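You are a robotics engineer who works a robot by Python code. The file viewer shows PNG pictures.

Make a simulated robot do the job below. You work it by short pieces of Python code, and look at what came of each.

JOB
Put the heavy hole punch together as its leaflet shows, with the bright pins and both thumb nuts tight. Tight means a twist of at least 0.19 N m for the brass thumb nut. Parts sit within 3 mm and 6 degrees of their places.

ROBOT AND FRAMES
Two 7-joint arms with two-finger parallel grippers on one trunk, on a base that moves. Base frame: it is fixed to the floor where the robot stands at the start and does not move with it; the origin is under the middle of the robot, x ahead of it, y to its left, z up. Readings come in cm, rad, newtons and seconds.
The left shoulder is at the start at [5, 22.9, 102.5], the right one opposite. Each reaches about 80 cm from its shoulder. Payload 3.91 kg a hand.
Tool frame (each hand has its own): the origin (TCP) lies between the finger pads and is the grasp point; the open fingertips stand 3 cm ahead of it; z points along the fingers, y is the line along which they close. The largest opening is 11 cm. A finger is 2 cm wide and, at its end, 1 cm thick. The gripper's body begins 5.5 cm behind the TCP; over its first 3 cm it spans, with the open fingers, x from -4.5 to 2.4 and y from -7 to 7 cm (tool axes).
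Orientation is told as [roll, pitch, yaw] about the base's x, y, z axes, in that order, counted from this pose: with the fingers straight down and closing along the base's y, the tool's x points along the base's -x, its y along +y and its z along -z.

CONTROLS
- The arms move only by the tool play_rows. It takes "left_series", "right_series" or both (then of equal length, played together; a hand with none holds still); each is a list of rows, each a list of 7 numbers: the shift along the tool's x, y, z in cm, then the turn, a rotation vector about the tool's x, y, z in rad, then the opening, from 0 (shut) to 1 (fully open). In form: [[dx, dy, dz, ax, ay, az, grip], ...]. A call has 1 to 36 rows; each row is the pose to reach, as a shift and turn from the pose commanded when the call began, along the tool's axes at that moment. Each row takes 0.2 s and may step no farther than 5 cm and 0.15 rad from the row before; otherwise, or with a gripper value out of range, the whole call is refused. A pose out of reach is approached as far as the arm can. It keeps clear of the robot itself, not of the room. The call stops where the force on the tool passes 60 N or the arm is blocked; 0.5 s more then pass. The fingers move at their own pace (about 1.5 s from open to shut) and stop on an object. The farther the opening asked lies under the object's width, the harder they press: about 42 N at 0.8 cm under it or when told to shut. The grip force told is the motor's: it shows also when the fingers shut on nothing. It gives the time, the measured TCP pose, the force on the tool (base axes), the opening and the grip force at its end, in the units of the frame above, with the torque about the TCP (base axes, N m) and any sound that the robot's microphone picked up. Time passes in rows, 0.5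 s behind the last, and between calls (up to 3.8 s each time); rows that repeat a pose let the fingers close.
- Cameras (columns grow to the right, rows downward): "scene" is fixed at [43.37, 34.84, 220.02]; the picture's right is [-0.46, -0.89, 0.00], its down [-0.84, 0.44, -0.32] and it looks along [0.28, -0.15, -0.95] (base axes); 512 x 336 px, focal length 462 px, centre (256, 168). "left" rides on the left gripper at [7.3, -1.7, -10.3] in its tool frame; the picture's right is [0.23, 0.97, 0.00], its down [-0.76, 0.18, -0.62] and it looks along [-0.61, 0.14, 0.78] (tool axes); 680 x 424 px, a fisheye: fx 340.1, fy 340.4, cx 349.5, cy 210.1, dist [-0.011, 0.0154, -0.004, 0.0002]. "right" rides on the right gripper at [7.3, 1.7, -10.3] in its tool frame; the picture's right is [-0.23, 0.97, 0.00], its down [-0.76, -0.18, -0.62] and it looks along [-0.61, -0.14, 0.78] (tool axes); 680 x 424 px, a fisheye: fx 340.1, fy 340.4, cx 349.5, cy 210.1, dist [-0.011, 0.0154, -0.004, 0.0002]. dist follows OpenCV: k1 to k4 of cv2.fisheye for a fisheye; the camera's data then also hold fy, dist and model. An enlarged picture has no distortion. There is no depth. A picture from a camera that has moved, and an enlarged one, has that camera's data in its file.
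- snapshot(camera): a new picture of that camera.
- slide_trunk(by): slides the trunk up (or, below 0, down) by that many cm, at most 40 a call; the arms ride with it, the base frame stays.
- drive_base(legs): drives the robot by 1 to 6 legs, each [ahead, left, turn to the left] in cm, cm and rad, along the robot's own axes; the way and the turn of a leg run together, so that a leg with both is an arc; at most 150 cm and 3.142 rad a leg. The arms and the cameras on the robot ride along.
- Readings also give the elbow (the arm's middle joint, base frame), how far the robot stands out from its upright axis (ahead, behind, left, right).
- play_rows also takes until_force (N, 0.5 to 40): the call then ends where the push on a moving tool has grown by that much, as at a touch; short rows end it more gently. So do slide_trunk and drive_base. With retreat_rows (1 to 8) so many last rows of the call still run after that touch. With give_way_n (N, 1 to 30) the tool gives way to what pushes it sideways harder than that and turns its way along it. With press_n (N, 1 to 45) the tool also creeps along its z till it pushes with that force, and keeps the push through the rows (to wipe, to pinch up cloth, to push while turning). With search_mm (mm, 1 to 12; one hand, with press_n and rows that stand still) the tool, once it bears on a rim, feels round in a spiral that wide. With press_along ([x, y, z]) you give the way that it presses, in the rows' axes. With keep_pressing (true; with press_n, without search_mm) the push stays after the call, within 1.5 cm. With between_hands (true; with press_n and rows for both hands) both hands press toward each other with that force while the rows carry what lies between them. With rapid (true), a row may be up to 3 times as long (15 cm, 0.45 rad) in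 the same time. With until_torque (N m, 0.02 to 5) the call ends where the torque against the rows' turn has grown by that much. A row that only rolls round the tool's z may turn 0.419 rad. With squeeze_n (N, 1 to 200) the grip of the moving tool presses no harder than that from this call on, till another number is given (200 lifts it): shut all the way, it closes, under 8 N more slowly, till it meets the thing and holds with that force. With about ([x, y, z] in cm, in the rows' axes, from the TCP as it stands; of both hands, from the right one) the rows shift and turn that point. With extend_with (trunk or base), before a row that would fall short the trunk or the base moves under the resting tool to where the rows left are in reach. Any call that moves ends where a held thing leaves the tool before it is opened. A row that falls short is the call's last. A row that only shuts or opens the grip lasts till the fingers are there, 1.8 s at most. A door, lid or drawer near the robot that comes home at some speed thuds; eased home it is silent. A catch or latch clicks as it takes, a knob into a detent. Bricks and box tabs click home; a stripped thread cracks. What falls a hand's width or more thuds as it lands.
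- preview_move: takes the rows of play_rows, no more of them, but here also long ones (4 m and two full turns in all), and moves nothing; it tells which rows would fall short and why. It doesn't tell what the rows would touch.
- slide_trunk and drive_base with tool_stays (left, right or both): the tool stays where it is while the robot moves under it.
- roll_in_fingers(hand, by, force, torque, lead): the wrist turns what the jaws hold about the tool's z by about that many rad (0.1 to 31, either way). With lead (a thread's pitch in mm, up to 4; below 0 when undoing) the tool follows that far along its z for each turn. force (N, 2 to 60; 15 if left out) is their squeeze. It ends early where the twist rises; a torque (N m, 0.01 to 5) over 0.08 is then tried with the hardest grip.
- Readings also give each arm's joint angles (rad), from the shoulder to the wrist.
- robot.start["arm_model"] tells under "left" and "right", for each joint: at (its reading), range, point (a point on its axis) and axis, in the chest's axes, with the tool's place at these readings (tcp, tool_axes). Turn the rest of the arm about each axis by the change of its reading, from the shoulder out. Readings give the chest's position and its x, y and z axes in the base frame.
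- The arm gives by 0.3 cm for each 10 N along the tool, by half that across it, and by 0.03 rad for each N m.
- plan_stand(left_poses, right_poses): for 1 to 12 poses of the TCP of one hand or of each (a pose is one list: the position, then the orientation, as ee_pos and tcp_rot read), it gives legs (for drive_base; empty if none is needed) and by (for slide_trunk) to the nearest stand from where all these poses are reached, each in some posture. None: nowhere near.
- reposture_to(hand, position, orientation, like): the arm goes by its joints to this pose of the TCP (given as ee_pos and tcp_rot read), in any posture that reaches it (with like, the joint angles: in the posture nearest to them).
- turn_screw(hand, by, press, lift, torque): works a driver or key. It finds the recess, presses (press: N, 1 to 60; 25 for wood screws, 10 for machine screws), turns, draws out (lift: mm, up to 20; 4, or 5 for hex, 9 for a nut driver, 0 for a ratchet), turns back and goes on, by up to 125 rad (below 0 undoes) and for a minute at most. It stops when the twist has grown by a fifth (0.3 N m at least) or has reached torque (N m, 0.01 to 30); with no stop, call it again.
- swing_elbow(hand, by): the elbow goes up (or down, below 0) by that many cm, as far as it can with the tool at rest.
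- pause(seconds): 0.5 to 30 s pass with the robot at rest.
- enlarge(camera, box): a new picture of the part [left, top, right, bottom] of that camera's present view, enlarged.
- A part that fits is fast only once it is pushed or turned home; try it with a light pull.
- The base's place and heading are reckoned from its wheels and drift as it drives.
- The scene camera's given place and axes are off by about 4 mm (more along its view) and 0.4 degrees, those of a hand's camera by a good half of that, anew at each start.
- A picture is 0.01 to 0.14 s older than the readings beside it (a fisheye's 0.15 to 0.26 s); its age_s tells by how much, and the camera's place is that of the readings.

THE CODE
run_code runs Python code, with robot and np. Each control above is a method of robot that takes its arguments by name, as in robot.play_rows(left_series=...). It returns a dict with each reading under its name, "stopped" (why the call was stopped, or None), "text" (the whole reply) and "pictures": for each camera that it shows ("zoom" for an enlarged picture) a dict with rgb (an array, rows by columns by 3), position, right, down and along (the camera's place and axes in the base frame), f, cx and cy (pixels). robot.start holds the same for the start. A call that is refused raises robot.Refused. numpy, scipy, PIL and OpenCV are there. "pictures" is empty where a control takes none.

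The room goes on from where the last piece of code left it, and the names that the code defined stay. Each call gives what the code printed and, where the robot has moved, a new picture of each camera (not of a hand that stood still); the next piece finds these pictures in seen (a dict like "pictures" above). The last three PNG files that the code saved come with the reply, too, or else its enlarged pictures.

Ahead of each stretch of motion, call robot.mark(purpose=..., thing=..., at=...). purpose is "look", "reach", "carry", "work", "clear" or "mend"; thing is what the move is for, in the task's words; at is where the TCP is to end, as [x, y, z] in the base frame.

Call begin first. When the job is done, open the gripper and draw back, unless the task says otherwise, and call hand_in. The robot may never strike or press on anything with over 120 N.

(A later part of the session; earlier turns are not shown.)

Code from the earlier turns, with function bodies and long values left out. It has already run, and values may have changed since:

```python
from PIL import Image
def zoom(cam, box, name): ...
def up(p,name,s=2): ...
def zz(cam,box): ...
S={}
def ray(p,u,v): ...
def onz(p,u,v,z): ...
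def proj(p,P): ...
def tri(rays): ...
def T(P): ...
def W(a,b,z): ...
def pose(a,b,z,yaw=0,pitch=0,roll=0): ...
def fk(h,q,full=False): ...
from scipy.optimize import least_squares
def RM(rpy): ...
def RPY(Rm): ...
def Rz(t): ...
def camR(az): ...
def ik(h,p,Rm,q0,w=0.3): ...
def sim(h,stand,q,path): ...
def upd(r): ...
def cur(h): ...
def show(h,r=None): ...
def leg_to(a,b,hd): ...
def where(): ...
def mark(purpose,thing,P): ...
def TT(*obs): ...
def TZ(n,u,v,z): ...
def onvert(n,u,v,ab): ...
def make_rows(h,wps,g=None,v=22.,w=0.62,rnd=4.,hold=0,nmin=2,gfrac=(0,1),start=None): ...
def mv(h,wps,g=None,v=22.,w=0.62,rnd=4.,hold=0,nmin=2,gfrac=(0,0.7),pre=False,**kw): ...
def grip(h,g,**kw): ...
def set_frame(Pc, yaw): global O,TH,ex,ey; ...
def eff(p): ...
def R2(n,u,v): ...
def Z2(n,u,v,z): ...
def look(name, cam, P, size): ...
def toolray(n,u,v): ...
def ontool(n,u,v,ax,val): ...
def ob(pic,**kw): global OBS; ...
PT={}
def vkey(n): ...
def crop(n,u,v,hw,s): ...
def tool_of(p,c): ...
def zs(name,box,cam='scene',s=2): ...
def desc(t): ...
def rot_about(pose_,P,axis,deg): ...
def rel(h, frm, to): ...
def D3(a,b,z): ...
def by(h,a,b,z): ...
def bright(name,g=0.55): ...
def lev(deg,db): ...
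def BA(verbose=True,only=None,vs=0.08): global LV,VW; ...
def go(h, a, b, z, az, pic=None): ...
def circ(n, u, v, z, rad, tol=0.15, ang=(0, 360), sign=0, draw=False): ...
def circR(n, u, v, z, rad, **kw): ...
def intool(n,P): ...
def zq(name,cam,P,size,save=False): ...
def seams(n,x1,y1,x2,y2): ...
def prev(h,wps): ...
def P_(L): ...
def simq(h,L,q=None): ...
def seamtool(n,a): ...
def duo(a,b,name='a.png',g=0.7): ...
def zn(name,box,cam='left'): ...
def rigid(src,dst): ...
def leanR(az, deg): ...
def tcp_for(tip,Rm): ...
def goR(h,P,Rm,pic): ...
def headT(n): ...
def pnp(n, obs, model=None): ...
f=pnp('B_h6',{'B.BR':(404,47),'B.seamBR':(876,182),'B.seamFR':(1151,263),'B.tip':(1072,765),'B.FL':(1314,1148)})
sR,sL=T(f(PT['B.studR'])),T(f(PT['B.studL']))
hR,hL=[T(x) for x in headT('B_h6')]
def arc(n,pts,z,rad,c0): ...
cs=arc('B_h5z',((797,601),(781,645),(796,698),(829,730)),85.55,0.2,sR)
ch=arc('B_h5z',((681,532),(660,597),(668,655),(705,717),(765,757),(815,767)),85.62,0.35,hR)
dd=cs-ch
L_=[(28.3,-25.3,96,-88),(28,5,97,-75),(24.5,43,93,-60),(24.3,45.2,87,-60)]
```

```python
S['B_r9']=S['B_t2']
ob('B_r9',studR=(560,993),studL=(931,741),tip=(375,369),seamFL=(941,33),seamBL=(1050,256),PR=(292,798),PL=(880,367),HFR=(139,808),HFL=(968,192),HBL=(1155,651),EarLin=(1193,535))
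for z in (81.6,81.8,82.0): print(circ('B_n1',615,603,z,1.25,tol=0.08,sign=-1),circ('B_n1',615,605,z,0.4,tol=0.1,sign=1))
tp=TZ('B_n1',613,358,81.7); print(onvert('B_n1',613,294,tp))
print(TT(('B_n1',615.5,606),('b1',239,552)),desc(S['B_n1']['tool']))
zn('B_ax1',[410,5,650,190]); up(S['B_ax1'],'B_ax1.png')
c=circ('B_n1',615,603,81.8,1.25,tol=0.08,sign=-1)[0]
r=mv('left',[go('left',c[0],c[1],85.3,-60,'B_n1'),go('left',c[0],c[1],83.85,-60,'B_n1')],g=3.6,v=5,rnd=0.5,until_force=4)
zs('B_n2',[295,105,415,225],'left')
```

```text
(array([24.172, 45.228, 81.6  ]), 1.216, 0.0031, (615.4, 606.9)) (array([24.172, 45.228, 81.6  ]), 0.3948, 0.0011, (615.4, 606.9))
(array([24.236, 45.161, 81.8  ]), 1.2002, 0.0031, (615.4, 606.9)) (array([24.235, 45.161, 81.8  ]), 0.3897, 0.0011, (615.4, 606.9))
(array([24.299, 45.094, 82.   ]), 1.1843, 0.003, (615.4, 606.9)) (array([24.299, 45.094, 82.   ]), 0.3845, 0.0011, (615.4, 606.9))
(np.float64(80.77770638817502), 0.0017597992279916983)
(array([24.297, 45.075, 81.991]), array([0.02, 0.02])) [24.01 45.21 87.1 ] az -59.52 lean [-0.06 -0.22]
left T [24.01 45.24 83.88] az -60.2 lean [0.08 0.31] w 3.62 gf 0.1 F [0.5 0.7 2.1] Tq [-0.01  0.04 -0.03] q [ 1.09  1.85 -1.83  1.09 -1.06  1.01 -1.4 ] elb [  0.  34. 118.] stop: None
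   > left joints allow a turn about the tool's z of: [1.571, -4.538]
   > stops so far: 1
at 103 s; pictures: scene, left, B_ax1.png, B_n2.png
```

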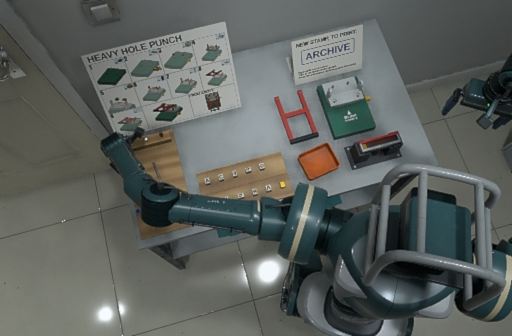

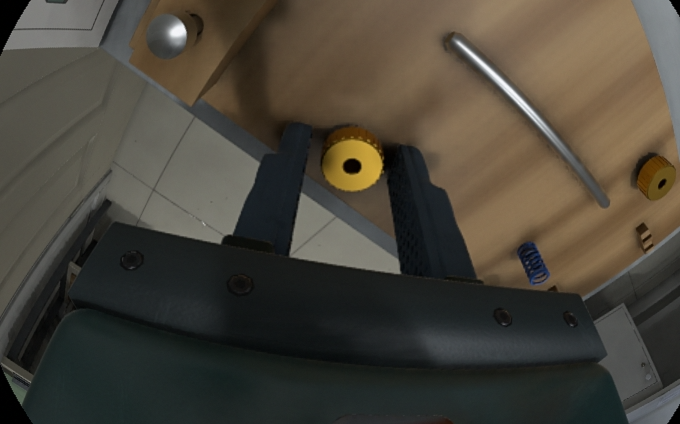

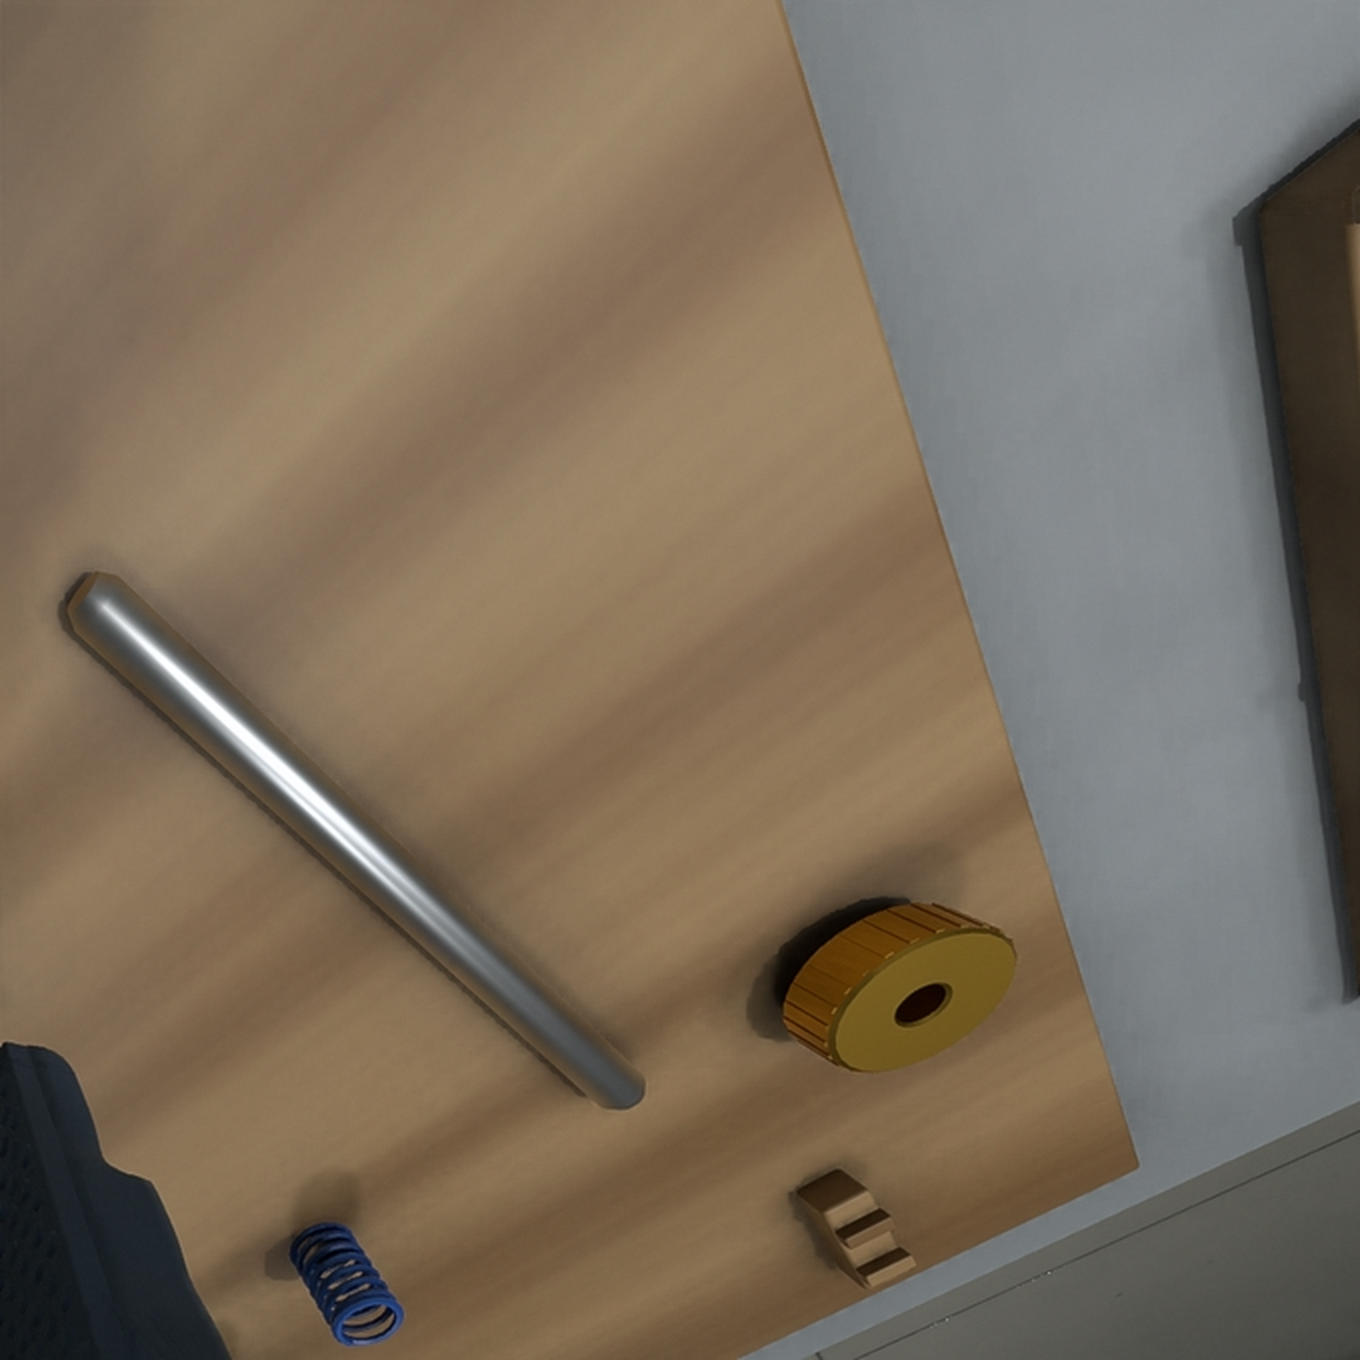

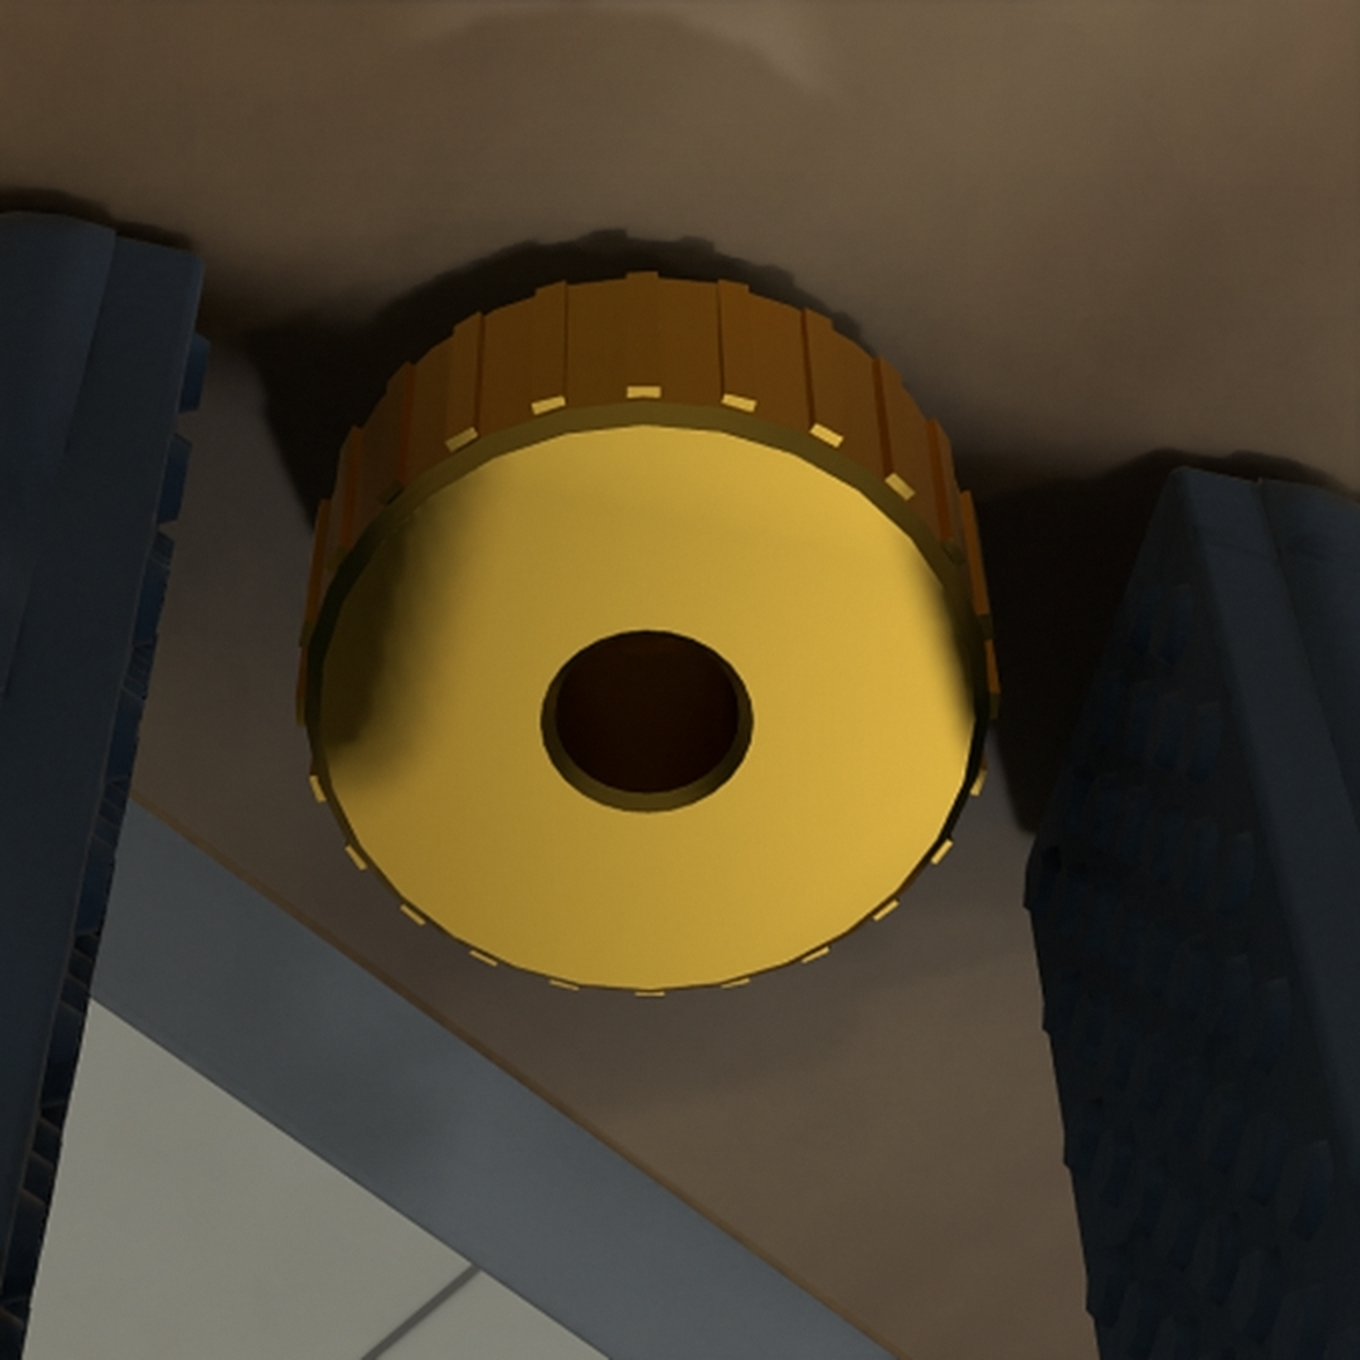

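```python
for z in (81.7,81.9,82.1): print(circ('B_n2',647,722,z,1.2,tol=0.05,sign=-1))
print(desc(S['B_n2']['tool']))
for rad in (1.19,1.2):
    P,e=circR('B_n2',647,722,81.9,rad,tol=0.05,sign=-1); print(rad,T(P),intool('B_n2',P))
zq('B_t','left',W(11.3,33.1,81.3),5,True); bright('B_t')
```

```text
(array([24.012, 45.254, 81.7  ]), 1.2386, 0.0017, (646.8, 723.1))
(array([24.097, 45.164, 81.9  ]), 1.2179, 0.0017, (646.8, 723.1))
(array([24.182, 45.074, 82.1  ]), 1.1972, 0.0018, (646.7, 723.1))
[24.14 45.14 83.89] az -60.10 lean [-0.01  0.36]
1.19 [24.211 45.043 82.17 ] [ 0.132 -0.006  1.715]
1.2 [24.17  45.086 82.073] [0.074 0.009 1.812]
at 103 s; pictures: B_t.png
```

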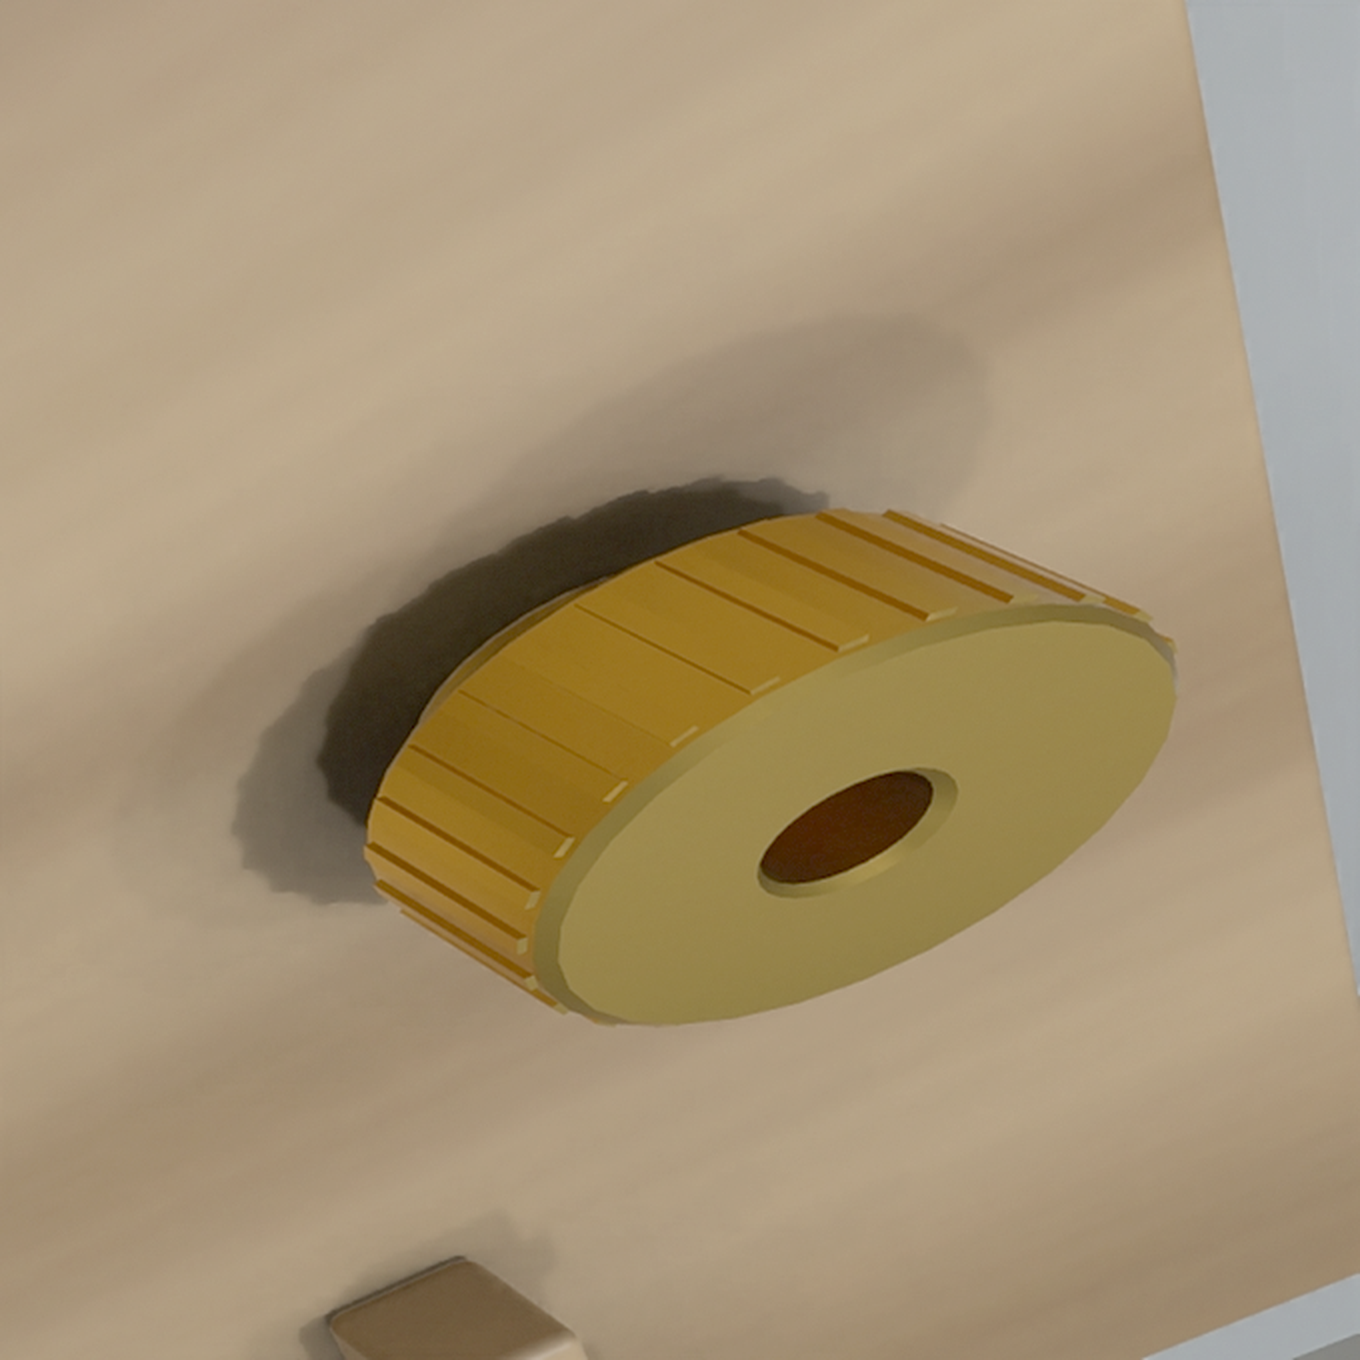

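```python
r=grip('left',0,squeeze_n=18)
zn('B_n3',[295,105,415,225]); P,e=circR('B_n3',647,722,82.0,1.197,tol=0.05,sign=-1); nutT=intool('B_n3',P); print(nutT,e)
BA(only=['B.stud','B.P','B.H','B.E'])
sR=T(PT['B.studR'])
L_=[(24.1,44.8,92,-60),(28,5,98,-75),(33,-27,97,-90),(sR[0]-0.15,sR[1],92.5,-90)]
simq('left',L_)
if prev('left',P_(L_+[(sR[0],sR[1],87.5,-90),(sR[0],sR[1],87.5,-185)])):
    mark('carry','thumb nut',W(sR[0],sR[1],88.4))
    r=mv('left',P_(L_),v=22,rnd=2.5)
    zs('B_n4',[230,20,510,280],'left')
```

```text
left T [24.07 45.21 83.86] az -60.2 lean [-0.14  0.12] w 2.33 gf 16.1 F [-0.3  1.2  3.5] Tq [-0.05  0.03  0.01] q [ 1.09  1.84 -1.83  1.08 -1.06  1.02 -1.4 ] elb [  0.  34. 118.] stop: None
   > left joints allow a turn about the tool's z of: [1.571, -4.538]
   > stops so far: 1
[0.115 0.016 1.708] 0.0181
cal L [-0.306  0.002  0.455] [ 0.102 -0.182  0.012] R [ 0.272 -0.094  0.04 ] [-0.098 -0.343 -0.046] fing [-0.003  0.018 -0.012] rms 0.43 fing res 1.9 view max 0.212 0.0007
levels {'baseTop': 82.97, 'table': 80.13, 'headLow': 81.2, 'headHigh': 82.58, 'lev': 81.46, 'stud': 85.46}
bad []
B.studR [ 33.88 -28.96  85.46]; B.studL [ 33.89 -23.76  85.47]; 
(24.1, 44.8, 92, -60) [ 1.04  1.97 -1.55  1.18 -1.19  1.23 -1.33] err 0.00 elbow [ -3.  35. 120.] d 52.8
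(28, 5, 98, -75) [ 1.09  1.45 -0.99  1.88 -1.59  1.68 -0.33] err 0.00 elbow [ 10.  29. 114.] d 39.3
(33, -27, 97, -90) [ 1.4   0.41 -1.17  1.03 -1.88  1.76 -0.44] err 0.00 elbow [ 19.  -1. 111.] d 55.1
(np.float64(33.727209792933785), np.float64(-28.95962247503678), 92.5, -90) [ 1.35  0.32 -1.2   0.88 -1.92  1.66 -0.5 ] err 0.00 elbow [ 18.  -4. 109.] d 56.9
every row is in reach
left T [ 33.52 -29.06  92.27] az -89.9 lean [0.06 0.29] w 2.34 gf 15.7 F [ 0.   0.  -0.2] Tq [0.02 0.   0.02] q [ 1.34  0.32 -1.19  0.88 -1.94  1.67 -0.49] elb [ 18.  -4. 109.] stop: None
   > left joints allow a turn about the tool's z of: [2.443, -3.665]
   > stops so far: 1
at 109 s; pictures: scene, left, B_n4.png
```

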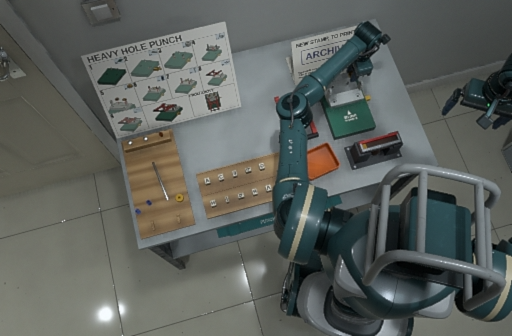

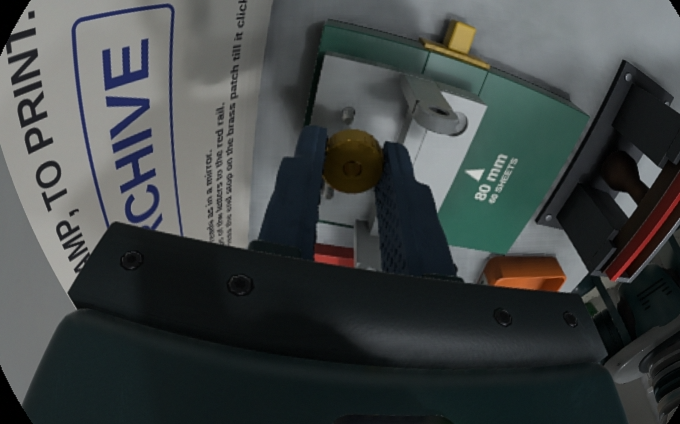

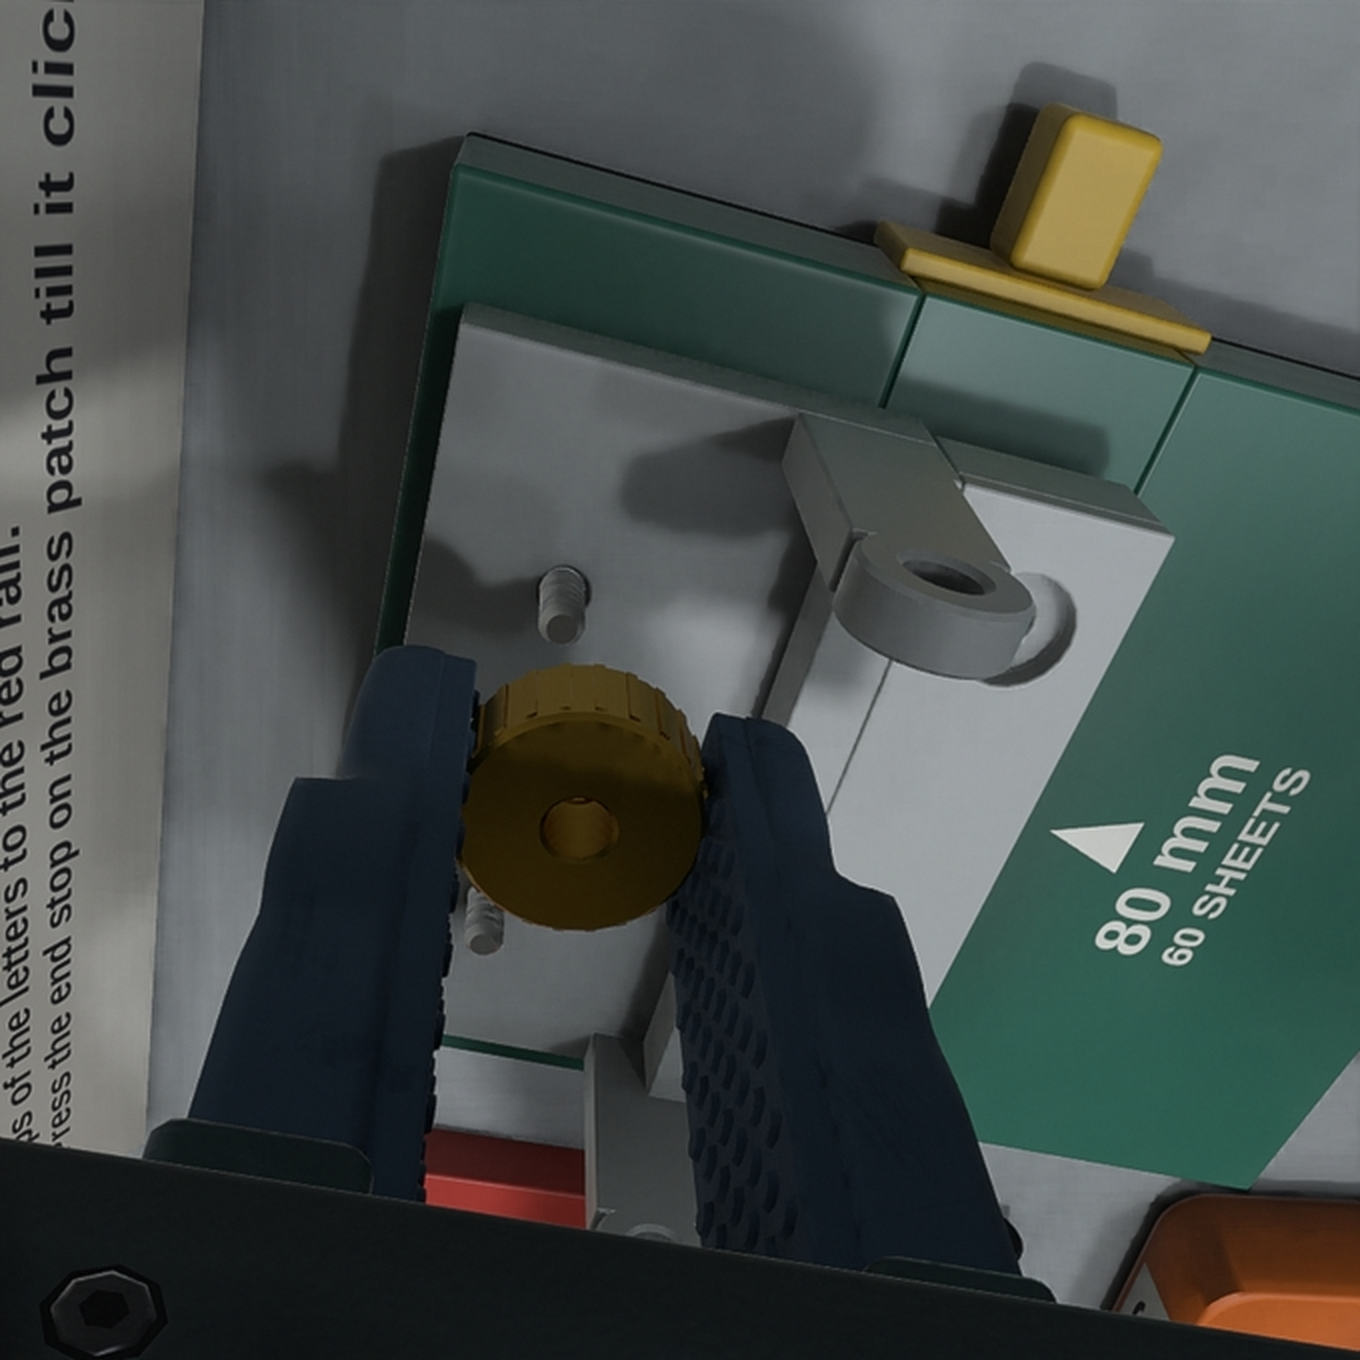

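```python
o4={'BR':(455,165),'seamBR':(923,291),'seamFR':(1197,367),'tip':(1049,832),'FL':(1250,1190),'studR':(562,627),'studL':(484,943)}
f=pnp('B_n4',{'B.'+k:v for k,v in o4.items()})
ob('B_n4',**o4,HBR=(459,321),HFR=(1175,535),EarRout=(949,577))
st=T(f(PT['B.studR'])); st2=TZ('B_n4',562,627,st[2]); print(st,st2)
zn('B_n3',[295,105,415,225]); t=S['B_n3']['tool']
c=circ('B_n3',647,722,T(t[0])[2]-1.73,0.39,tol=0.08); print(c,intool('B_n3',W(*c[0])))
nb=T(t[0]+t[1]@(nutT+[0,0,1.4])); dl=st2-nb; print(nb,dl)
r=mv('left',[by('left',dl[0],dl[1],dl[2]+1.5),by('left',dl[0],dl[1],dl[2]+0.25)],v=5,rnd=0.3)
zs('B_n5',[230,20,540,280],'left')
zq('B_t2','right',W(33,-28,85),9,True); bright('B_t2',0.7)
```

```text
pnp shift [-0.022  0.011  0.168] yaw -0.17 res 0.043
[ 33.853 -28.964  85.632] [ 33.846 -28.95   85.632]
(array([ 33.715, -29.202,  90.707]), 0.3977, 0.0089, (646.5, 728.7)) [0.099 0.    1.73 ]
[ 33.701 -29.212  89.329] [ 0.144  0.262 -3.697]
left T [ 33.86 -28.8   88.81] az -90.0 lean [0.06 0.29] w 2.34 gf 15.2 F [-0.1  0.4  0.3] Tq [-0.01  0.01 -0.01] q [ 1.3   0.31 -1.2   0.85 -1.96  1.6  -0.51] elb [ 17.  -4. 108.] stop: None
   > left joints allow a turn about the tool's z of: [2.443, -3.665]
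   > stops so far: 1
at 111 s; pictures: scene, left, B_n5.png, B_t2.png
```

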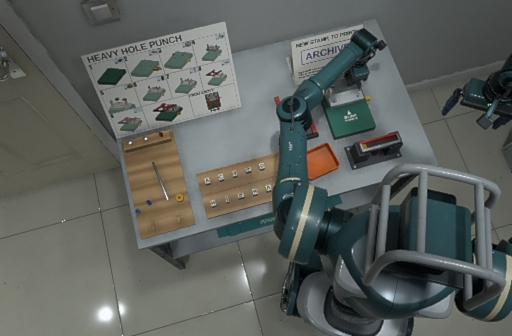

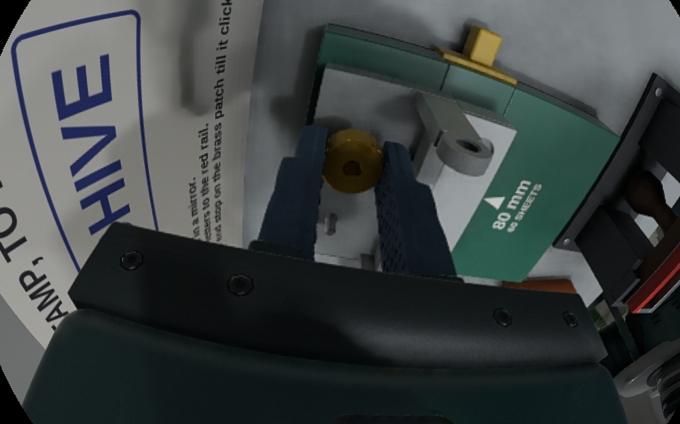

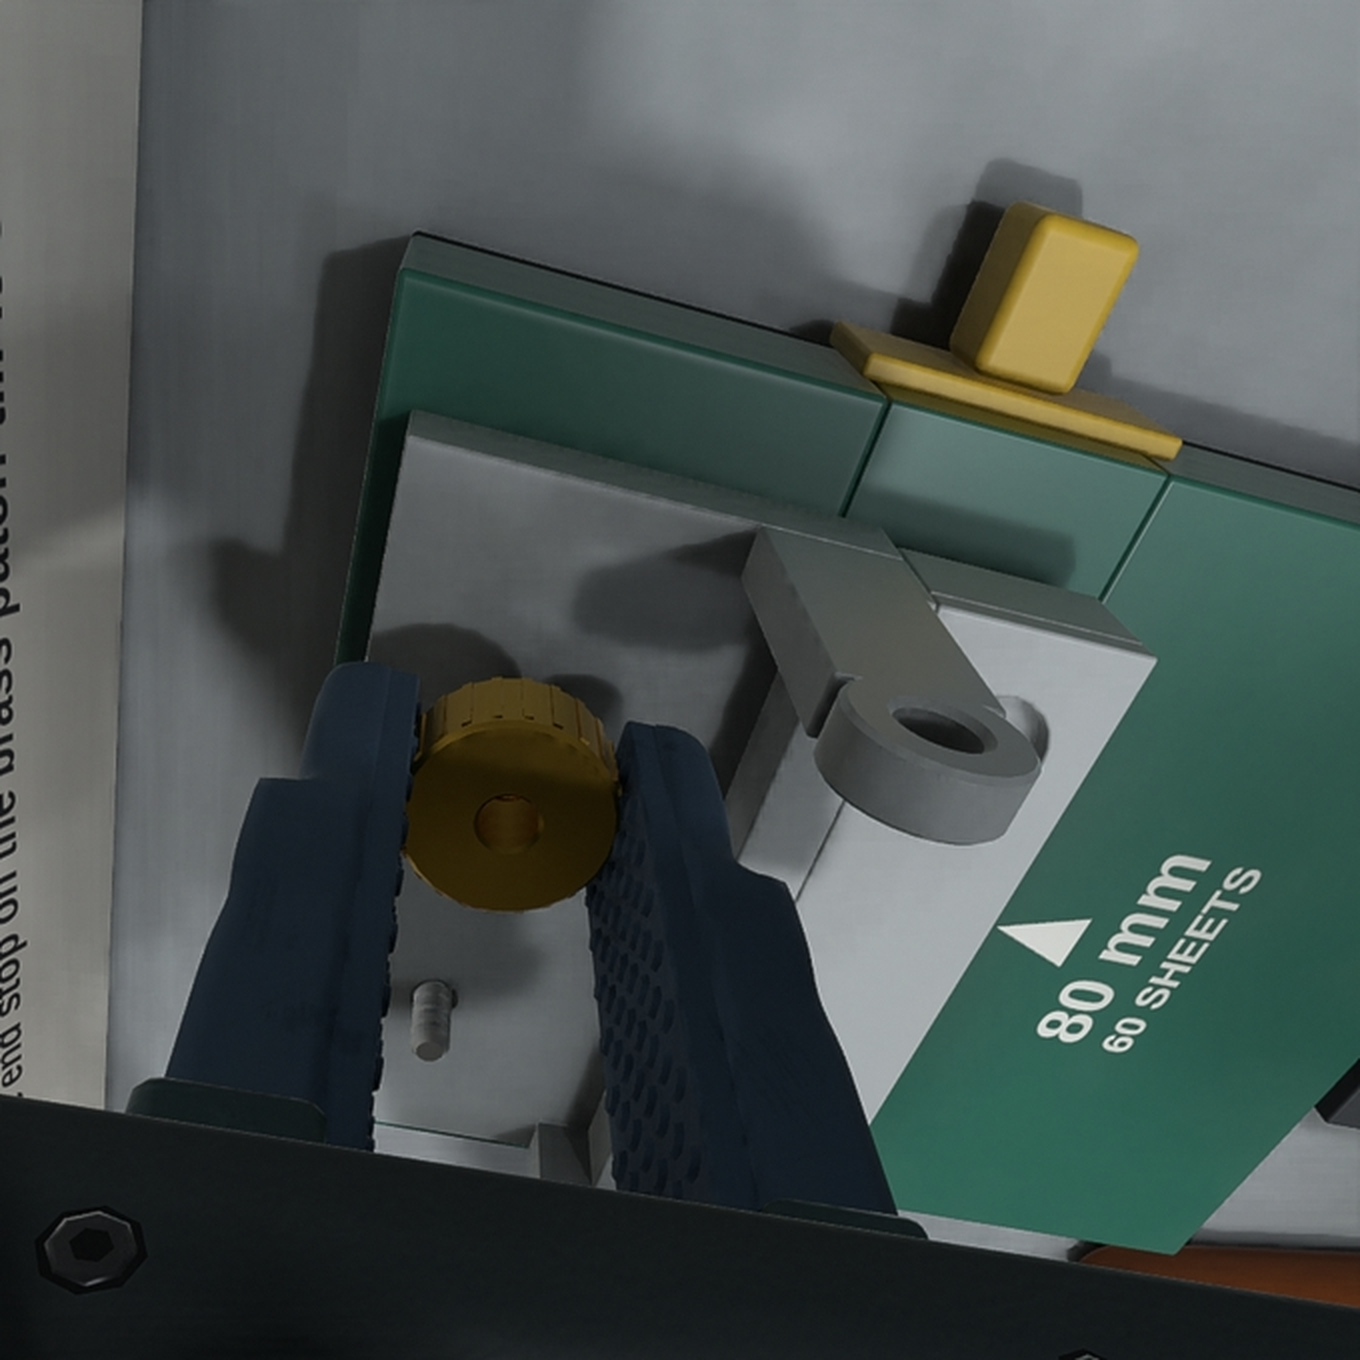

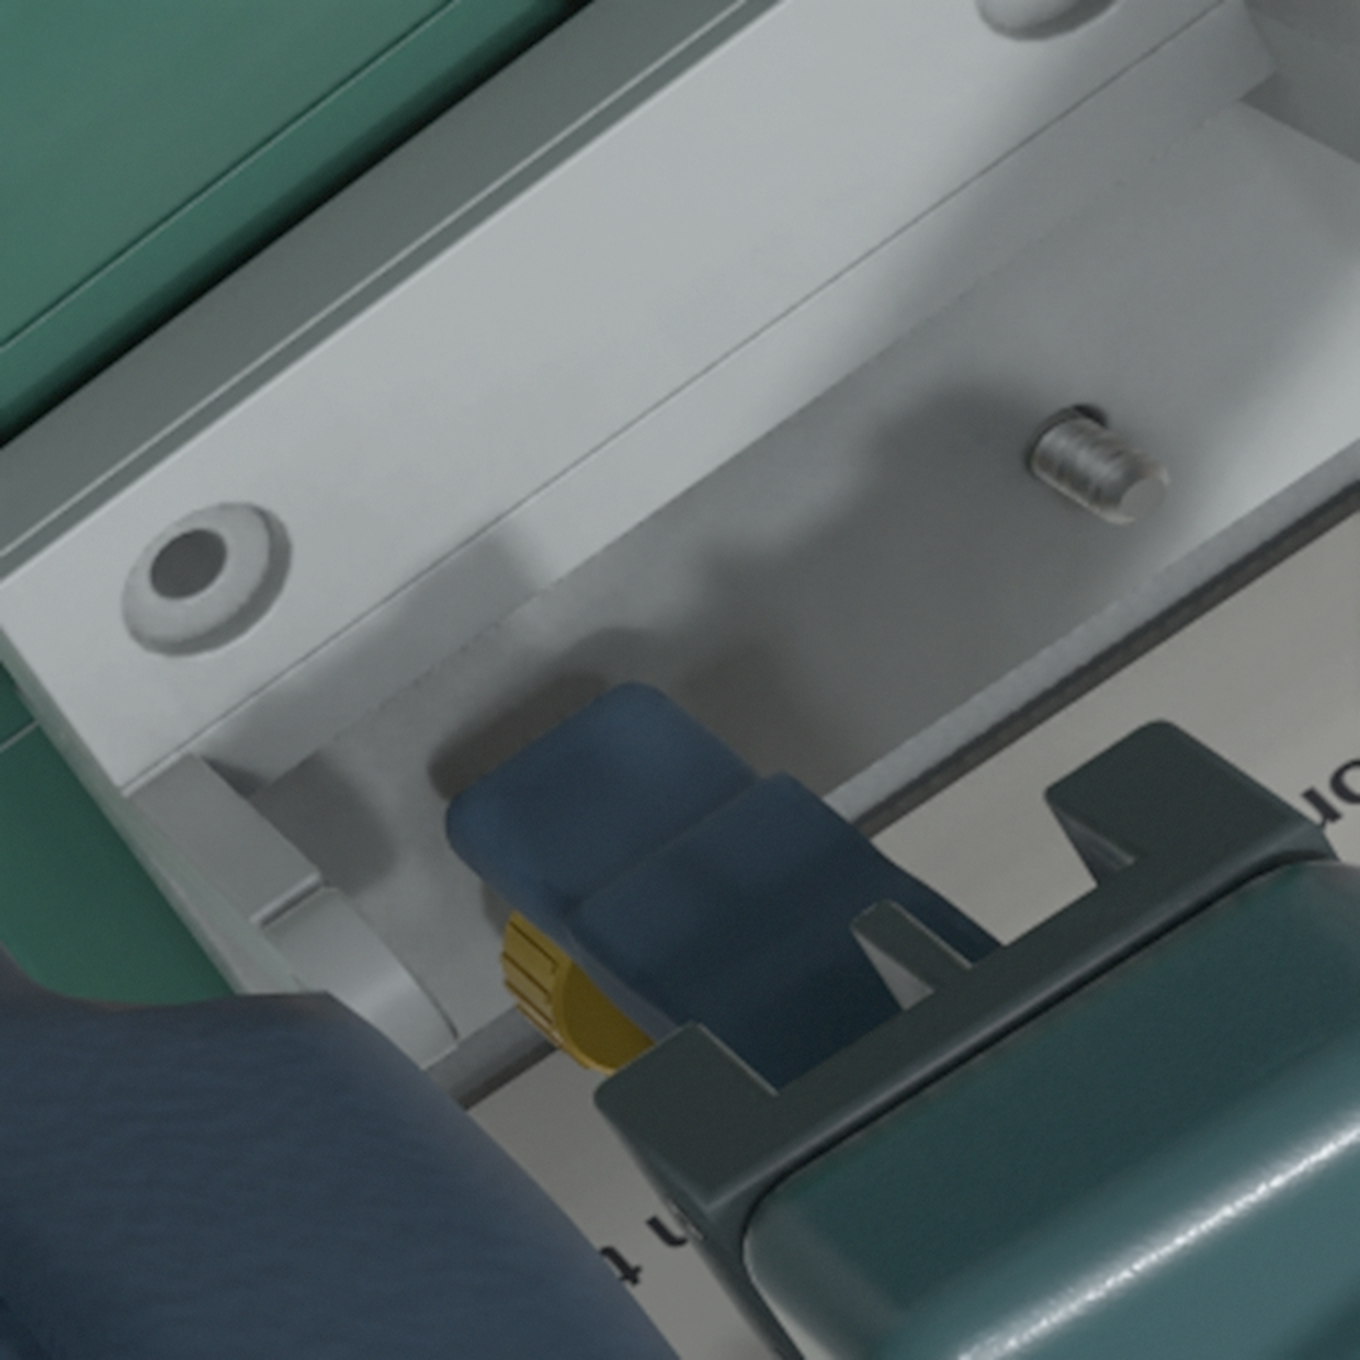

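```python
o5={'BR':(401,268),'seamBR':(889,399),'seamFR':(1170,476),'tip':(997,929),'FL':(1175,1255),'studL':(429,1051)}
f=pnp('B_n5',{'B.'+k:v for k,v in o5.items()})
ob('B_n5',**o5,HBR=(406,433),HFR=(1158,658),EarRout=(941,726))
st=T(f(PT['B.studR'])); sl=T(f(PT['B.studL'])); print(st,sl,TZ('B_n5',429,1051,sl[2]))
zn('B_n3',[295,105,415,225]); t=S['B_n3']['tool']; nb=T(t[0]+t[1]@(nutT+[0,0,1.4])); print(nb,st-nb,desc(t))
Image.fromarray(np.hstack([S['B_n2']['rgb'][100:540,110:550],S['B_n3']['rgb'][100:540,110:550]])).resize((1760,880),Image.LANCZOS).point(lambda v:255*(v/255)**0.55).save('a.png')
```

```text
pnp shift [-0.09   0.051  0.061] yaw -0.18 res 0.039
[ 33.785 -28.926  85.524] [ 33.815 -23.723  85.534] [ 33.786 -23.686  85.534]
[ 33.832 -28.951  85.835] [-0.047  0.024 -0.31 ] [ 33.84 -28.85  88.94] az -89.96 lean [0.12 0.21]
at 111 s; pictures: a.png
```

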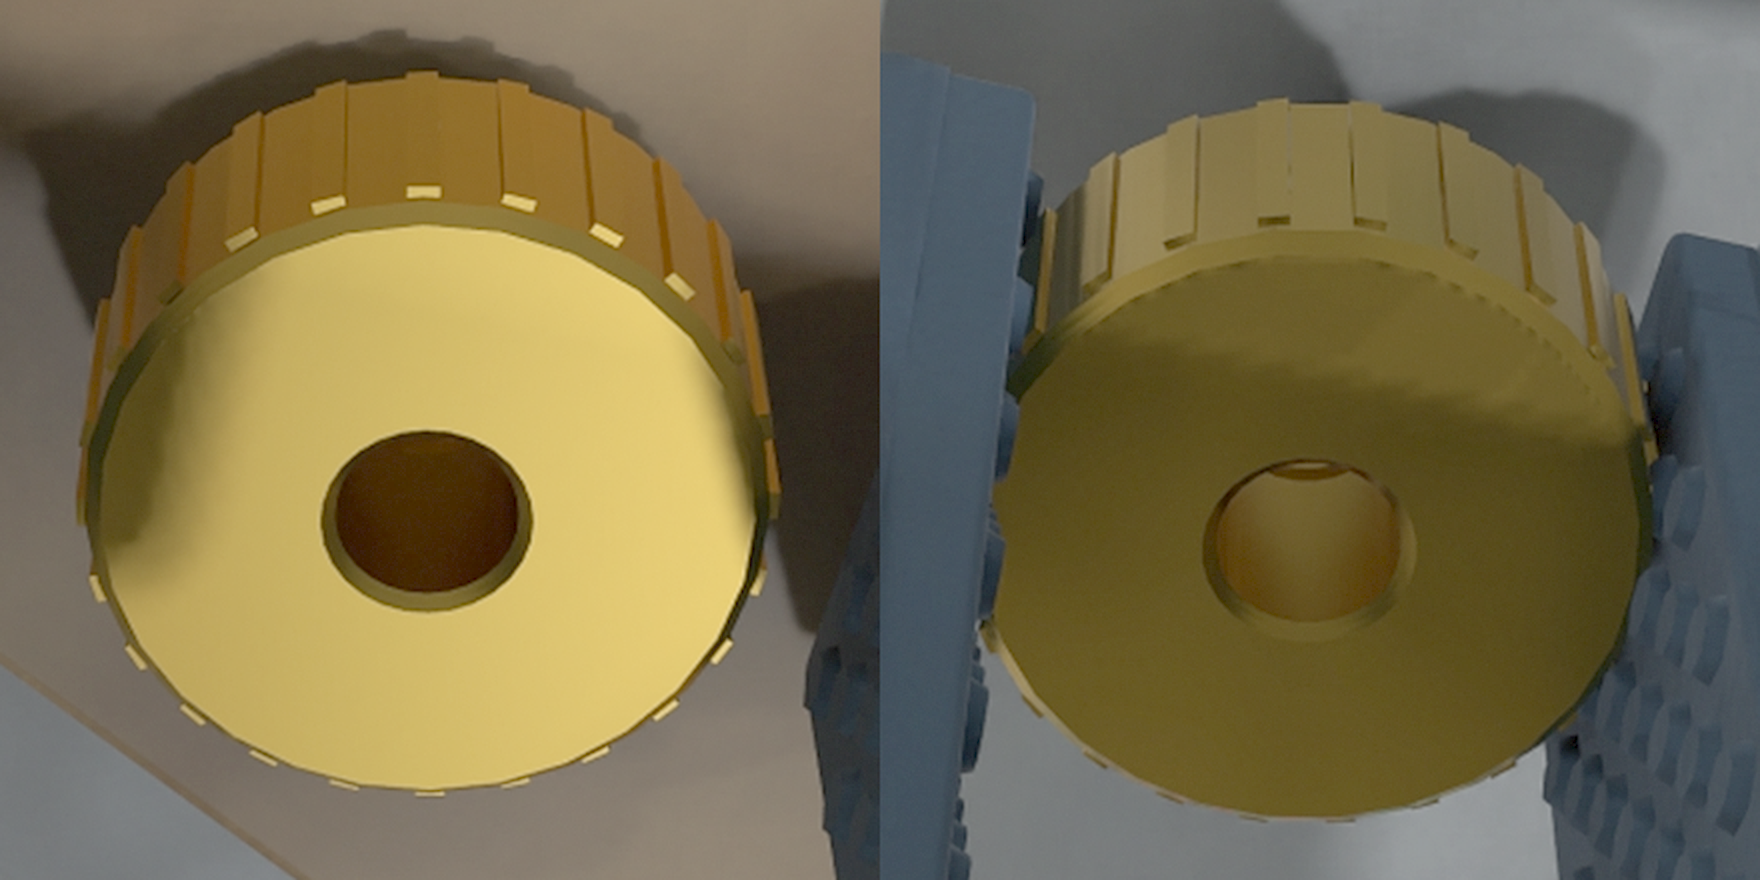

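```python
def nutfit(n,u=648,v=745):
    t=S[n]['tool']; P,e=circR(n,u,v,T(t[0])[2]-1.8,1.2,tol=0.03,ang=(0,360)); return intool(n,P),e
print(nutfit('B_n3',650,751))
nutT=ontool('B_n3',650,751.5,2,1.79); print(nutT)
nb=T(t[0]+t[1]@(nutT+[0,0,1.35])); dl=st-nb+np.array([-0.01,0.015,0]); print(dl)
r=mv('left',[by('left',dl[0],dl[1],-0.1),by('left',dl[0],dl[1],-1.9)],v=1.2,rnd=0.03,until_force=3)
zs('B_n6',[230,20,540,280],'left')
```

```text
(array([0.055, 0.025, 1.641]), 0.0055)
[-0.029  0.045  1.79 ]
[-0.028 -0.104 -0.279]
left T [ 33.83 -29.07  88.37] az -90.0 lean [0.06 0.34] w 2.34 gf 16.4 F [ 0.1  0.8 -1.1] Tq [ 0.01 -0.01 -0.01] q [ 1.29  0.3  -1.21  0.84 -1.96  1.6  -0.51] elb [ 17.  -4. 107.] stop: stopped in row 5 (left hand): the force on the tool changed by as much as was asked; the commanded pose now lies on the row's line, as far along as the tool got
   > left joints allow a turn about the tool's z of: [2.443, -3.665]
   > stops so far: 1
   > stopped in row 5 (left hand): the force on the tool changed by as much as was asked; the commanded pose now lies on the row's line, as far along as the tool got
at 112 s; pictures: scene, left, B_n6.png
```

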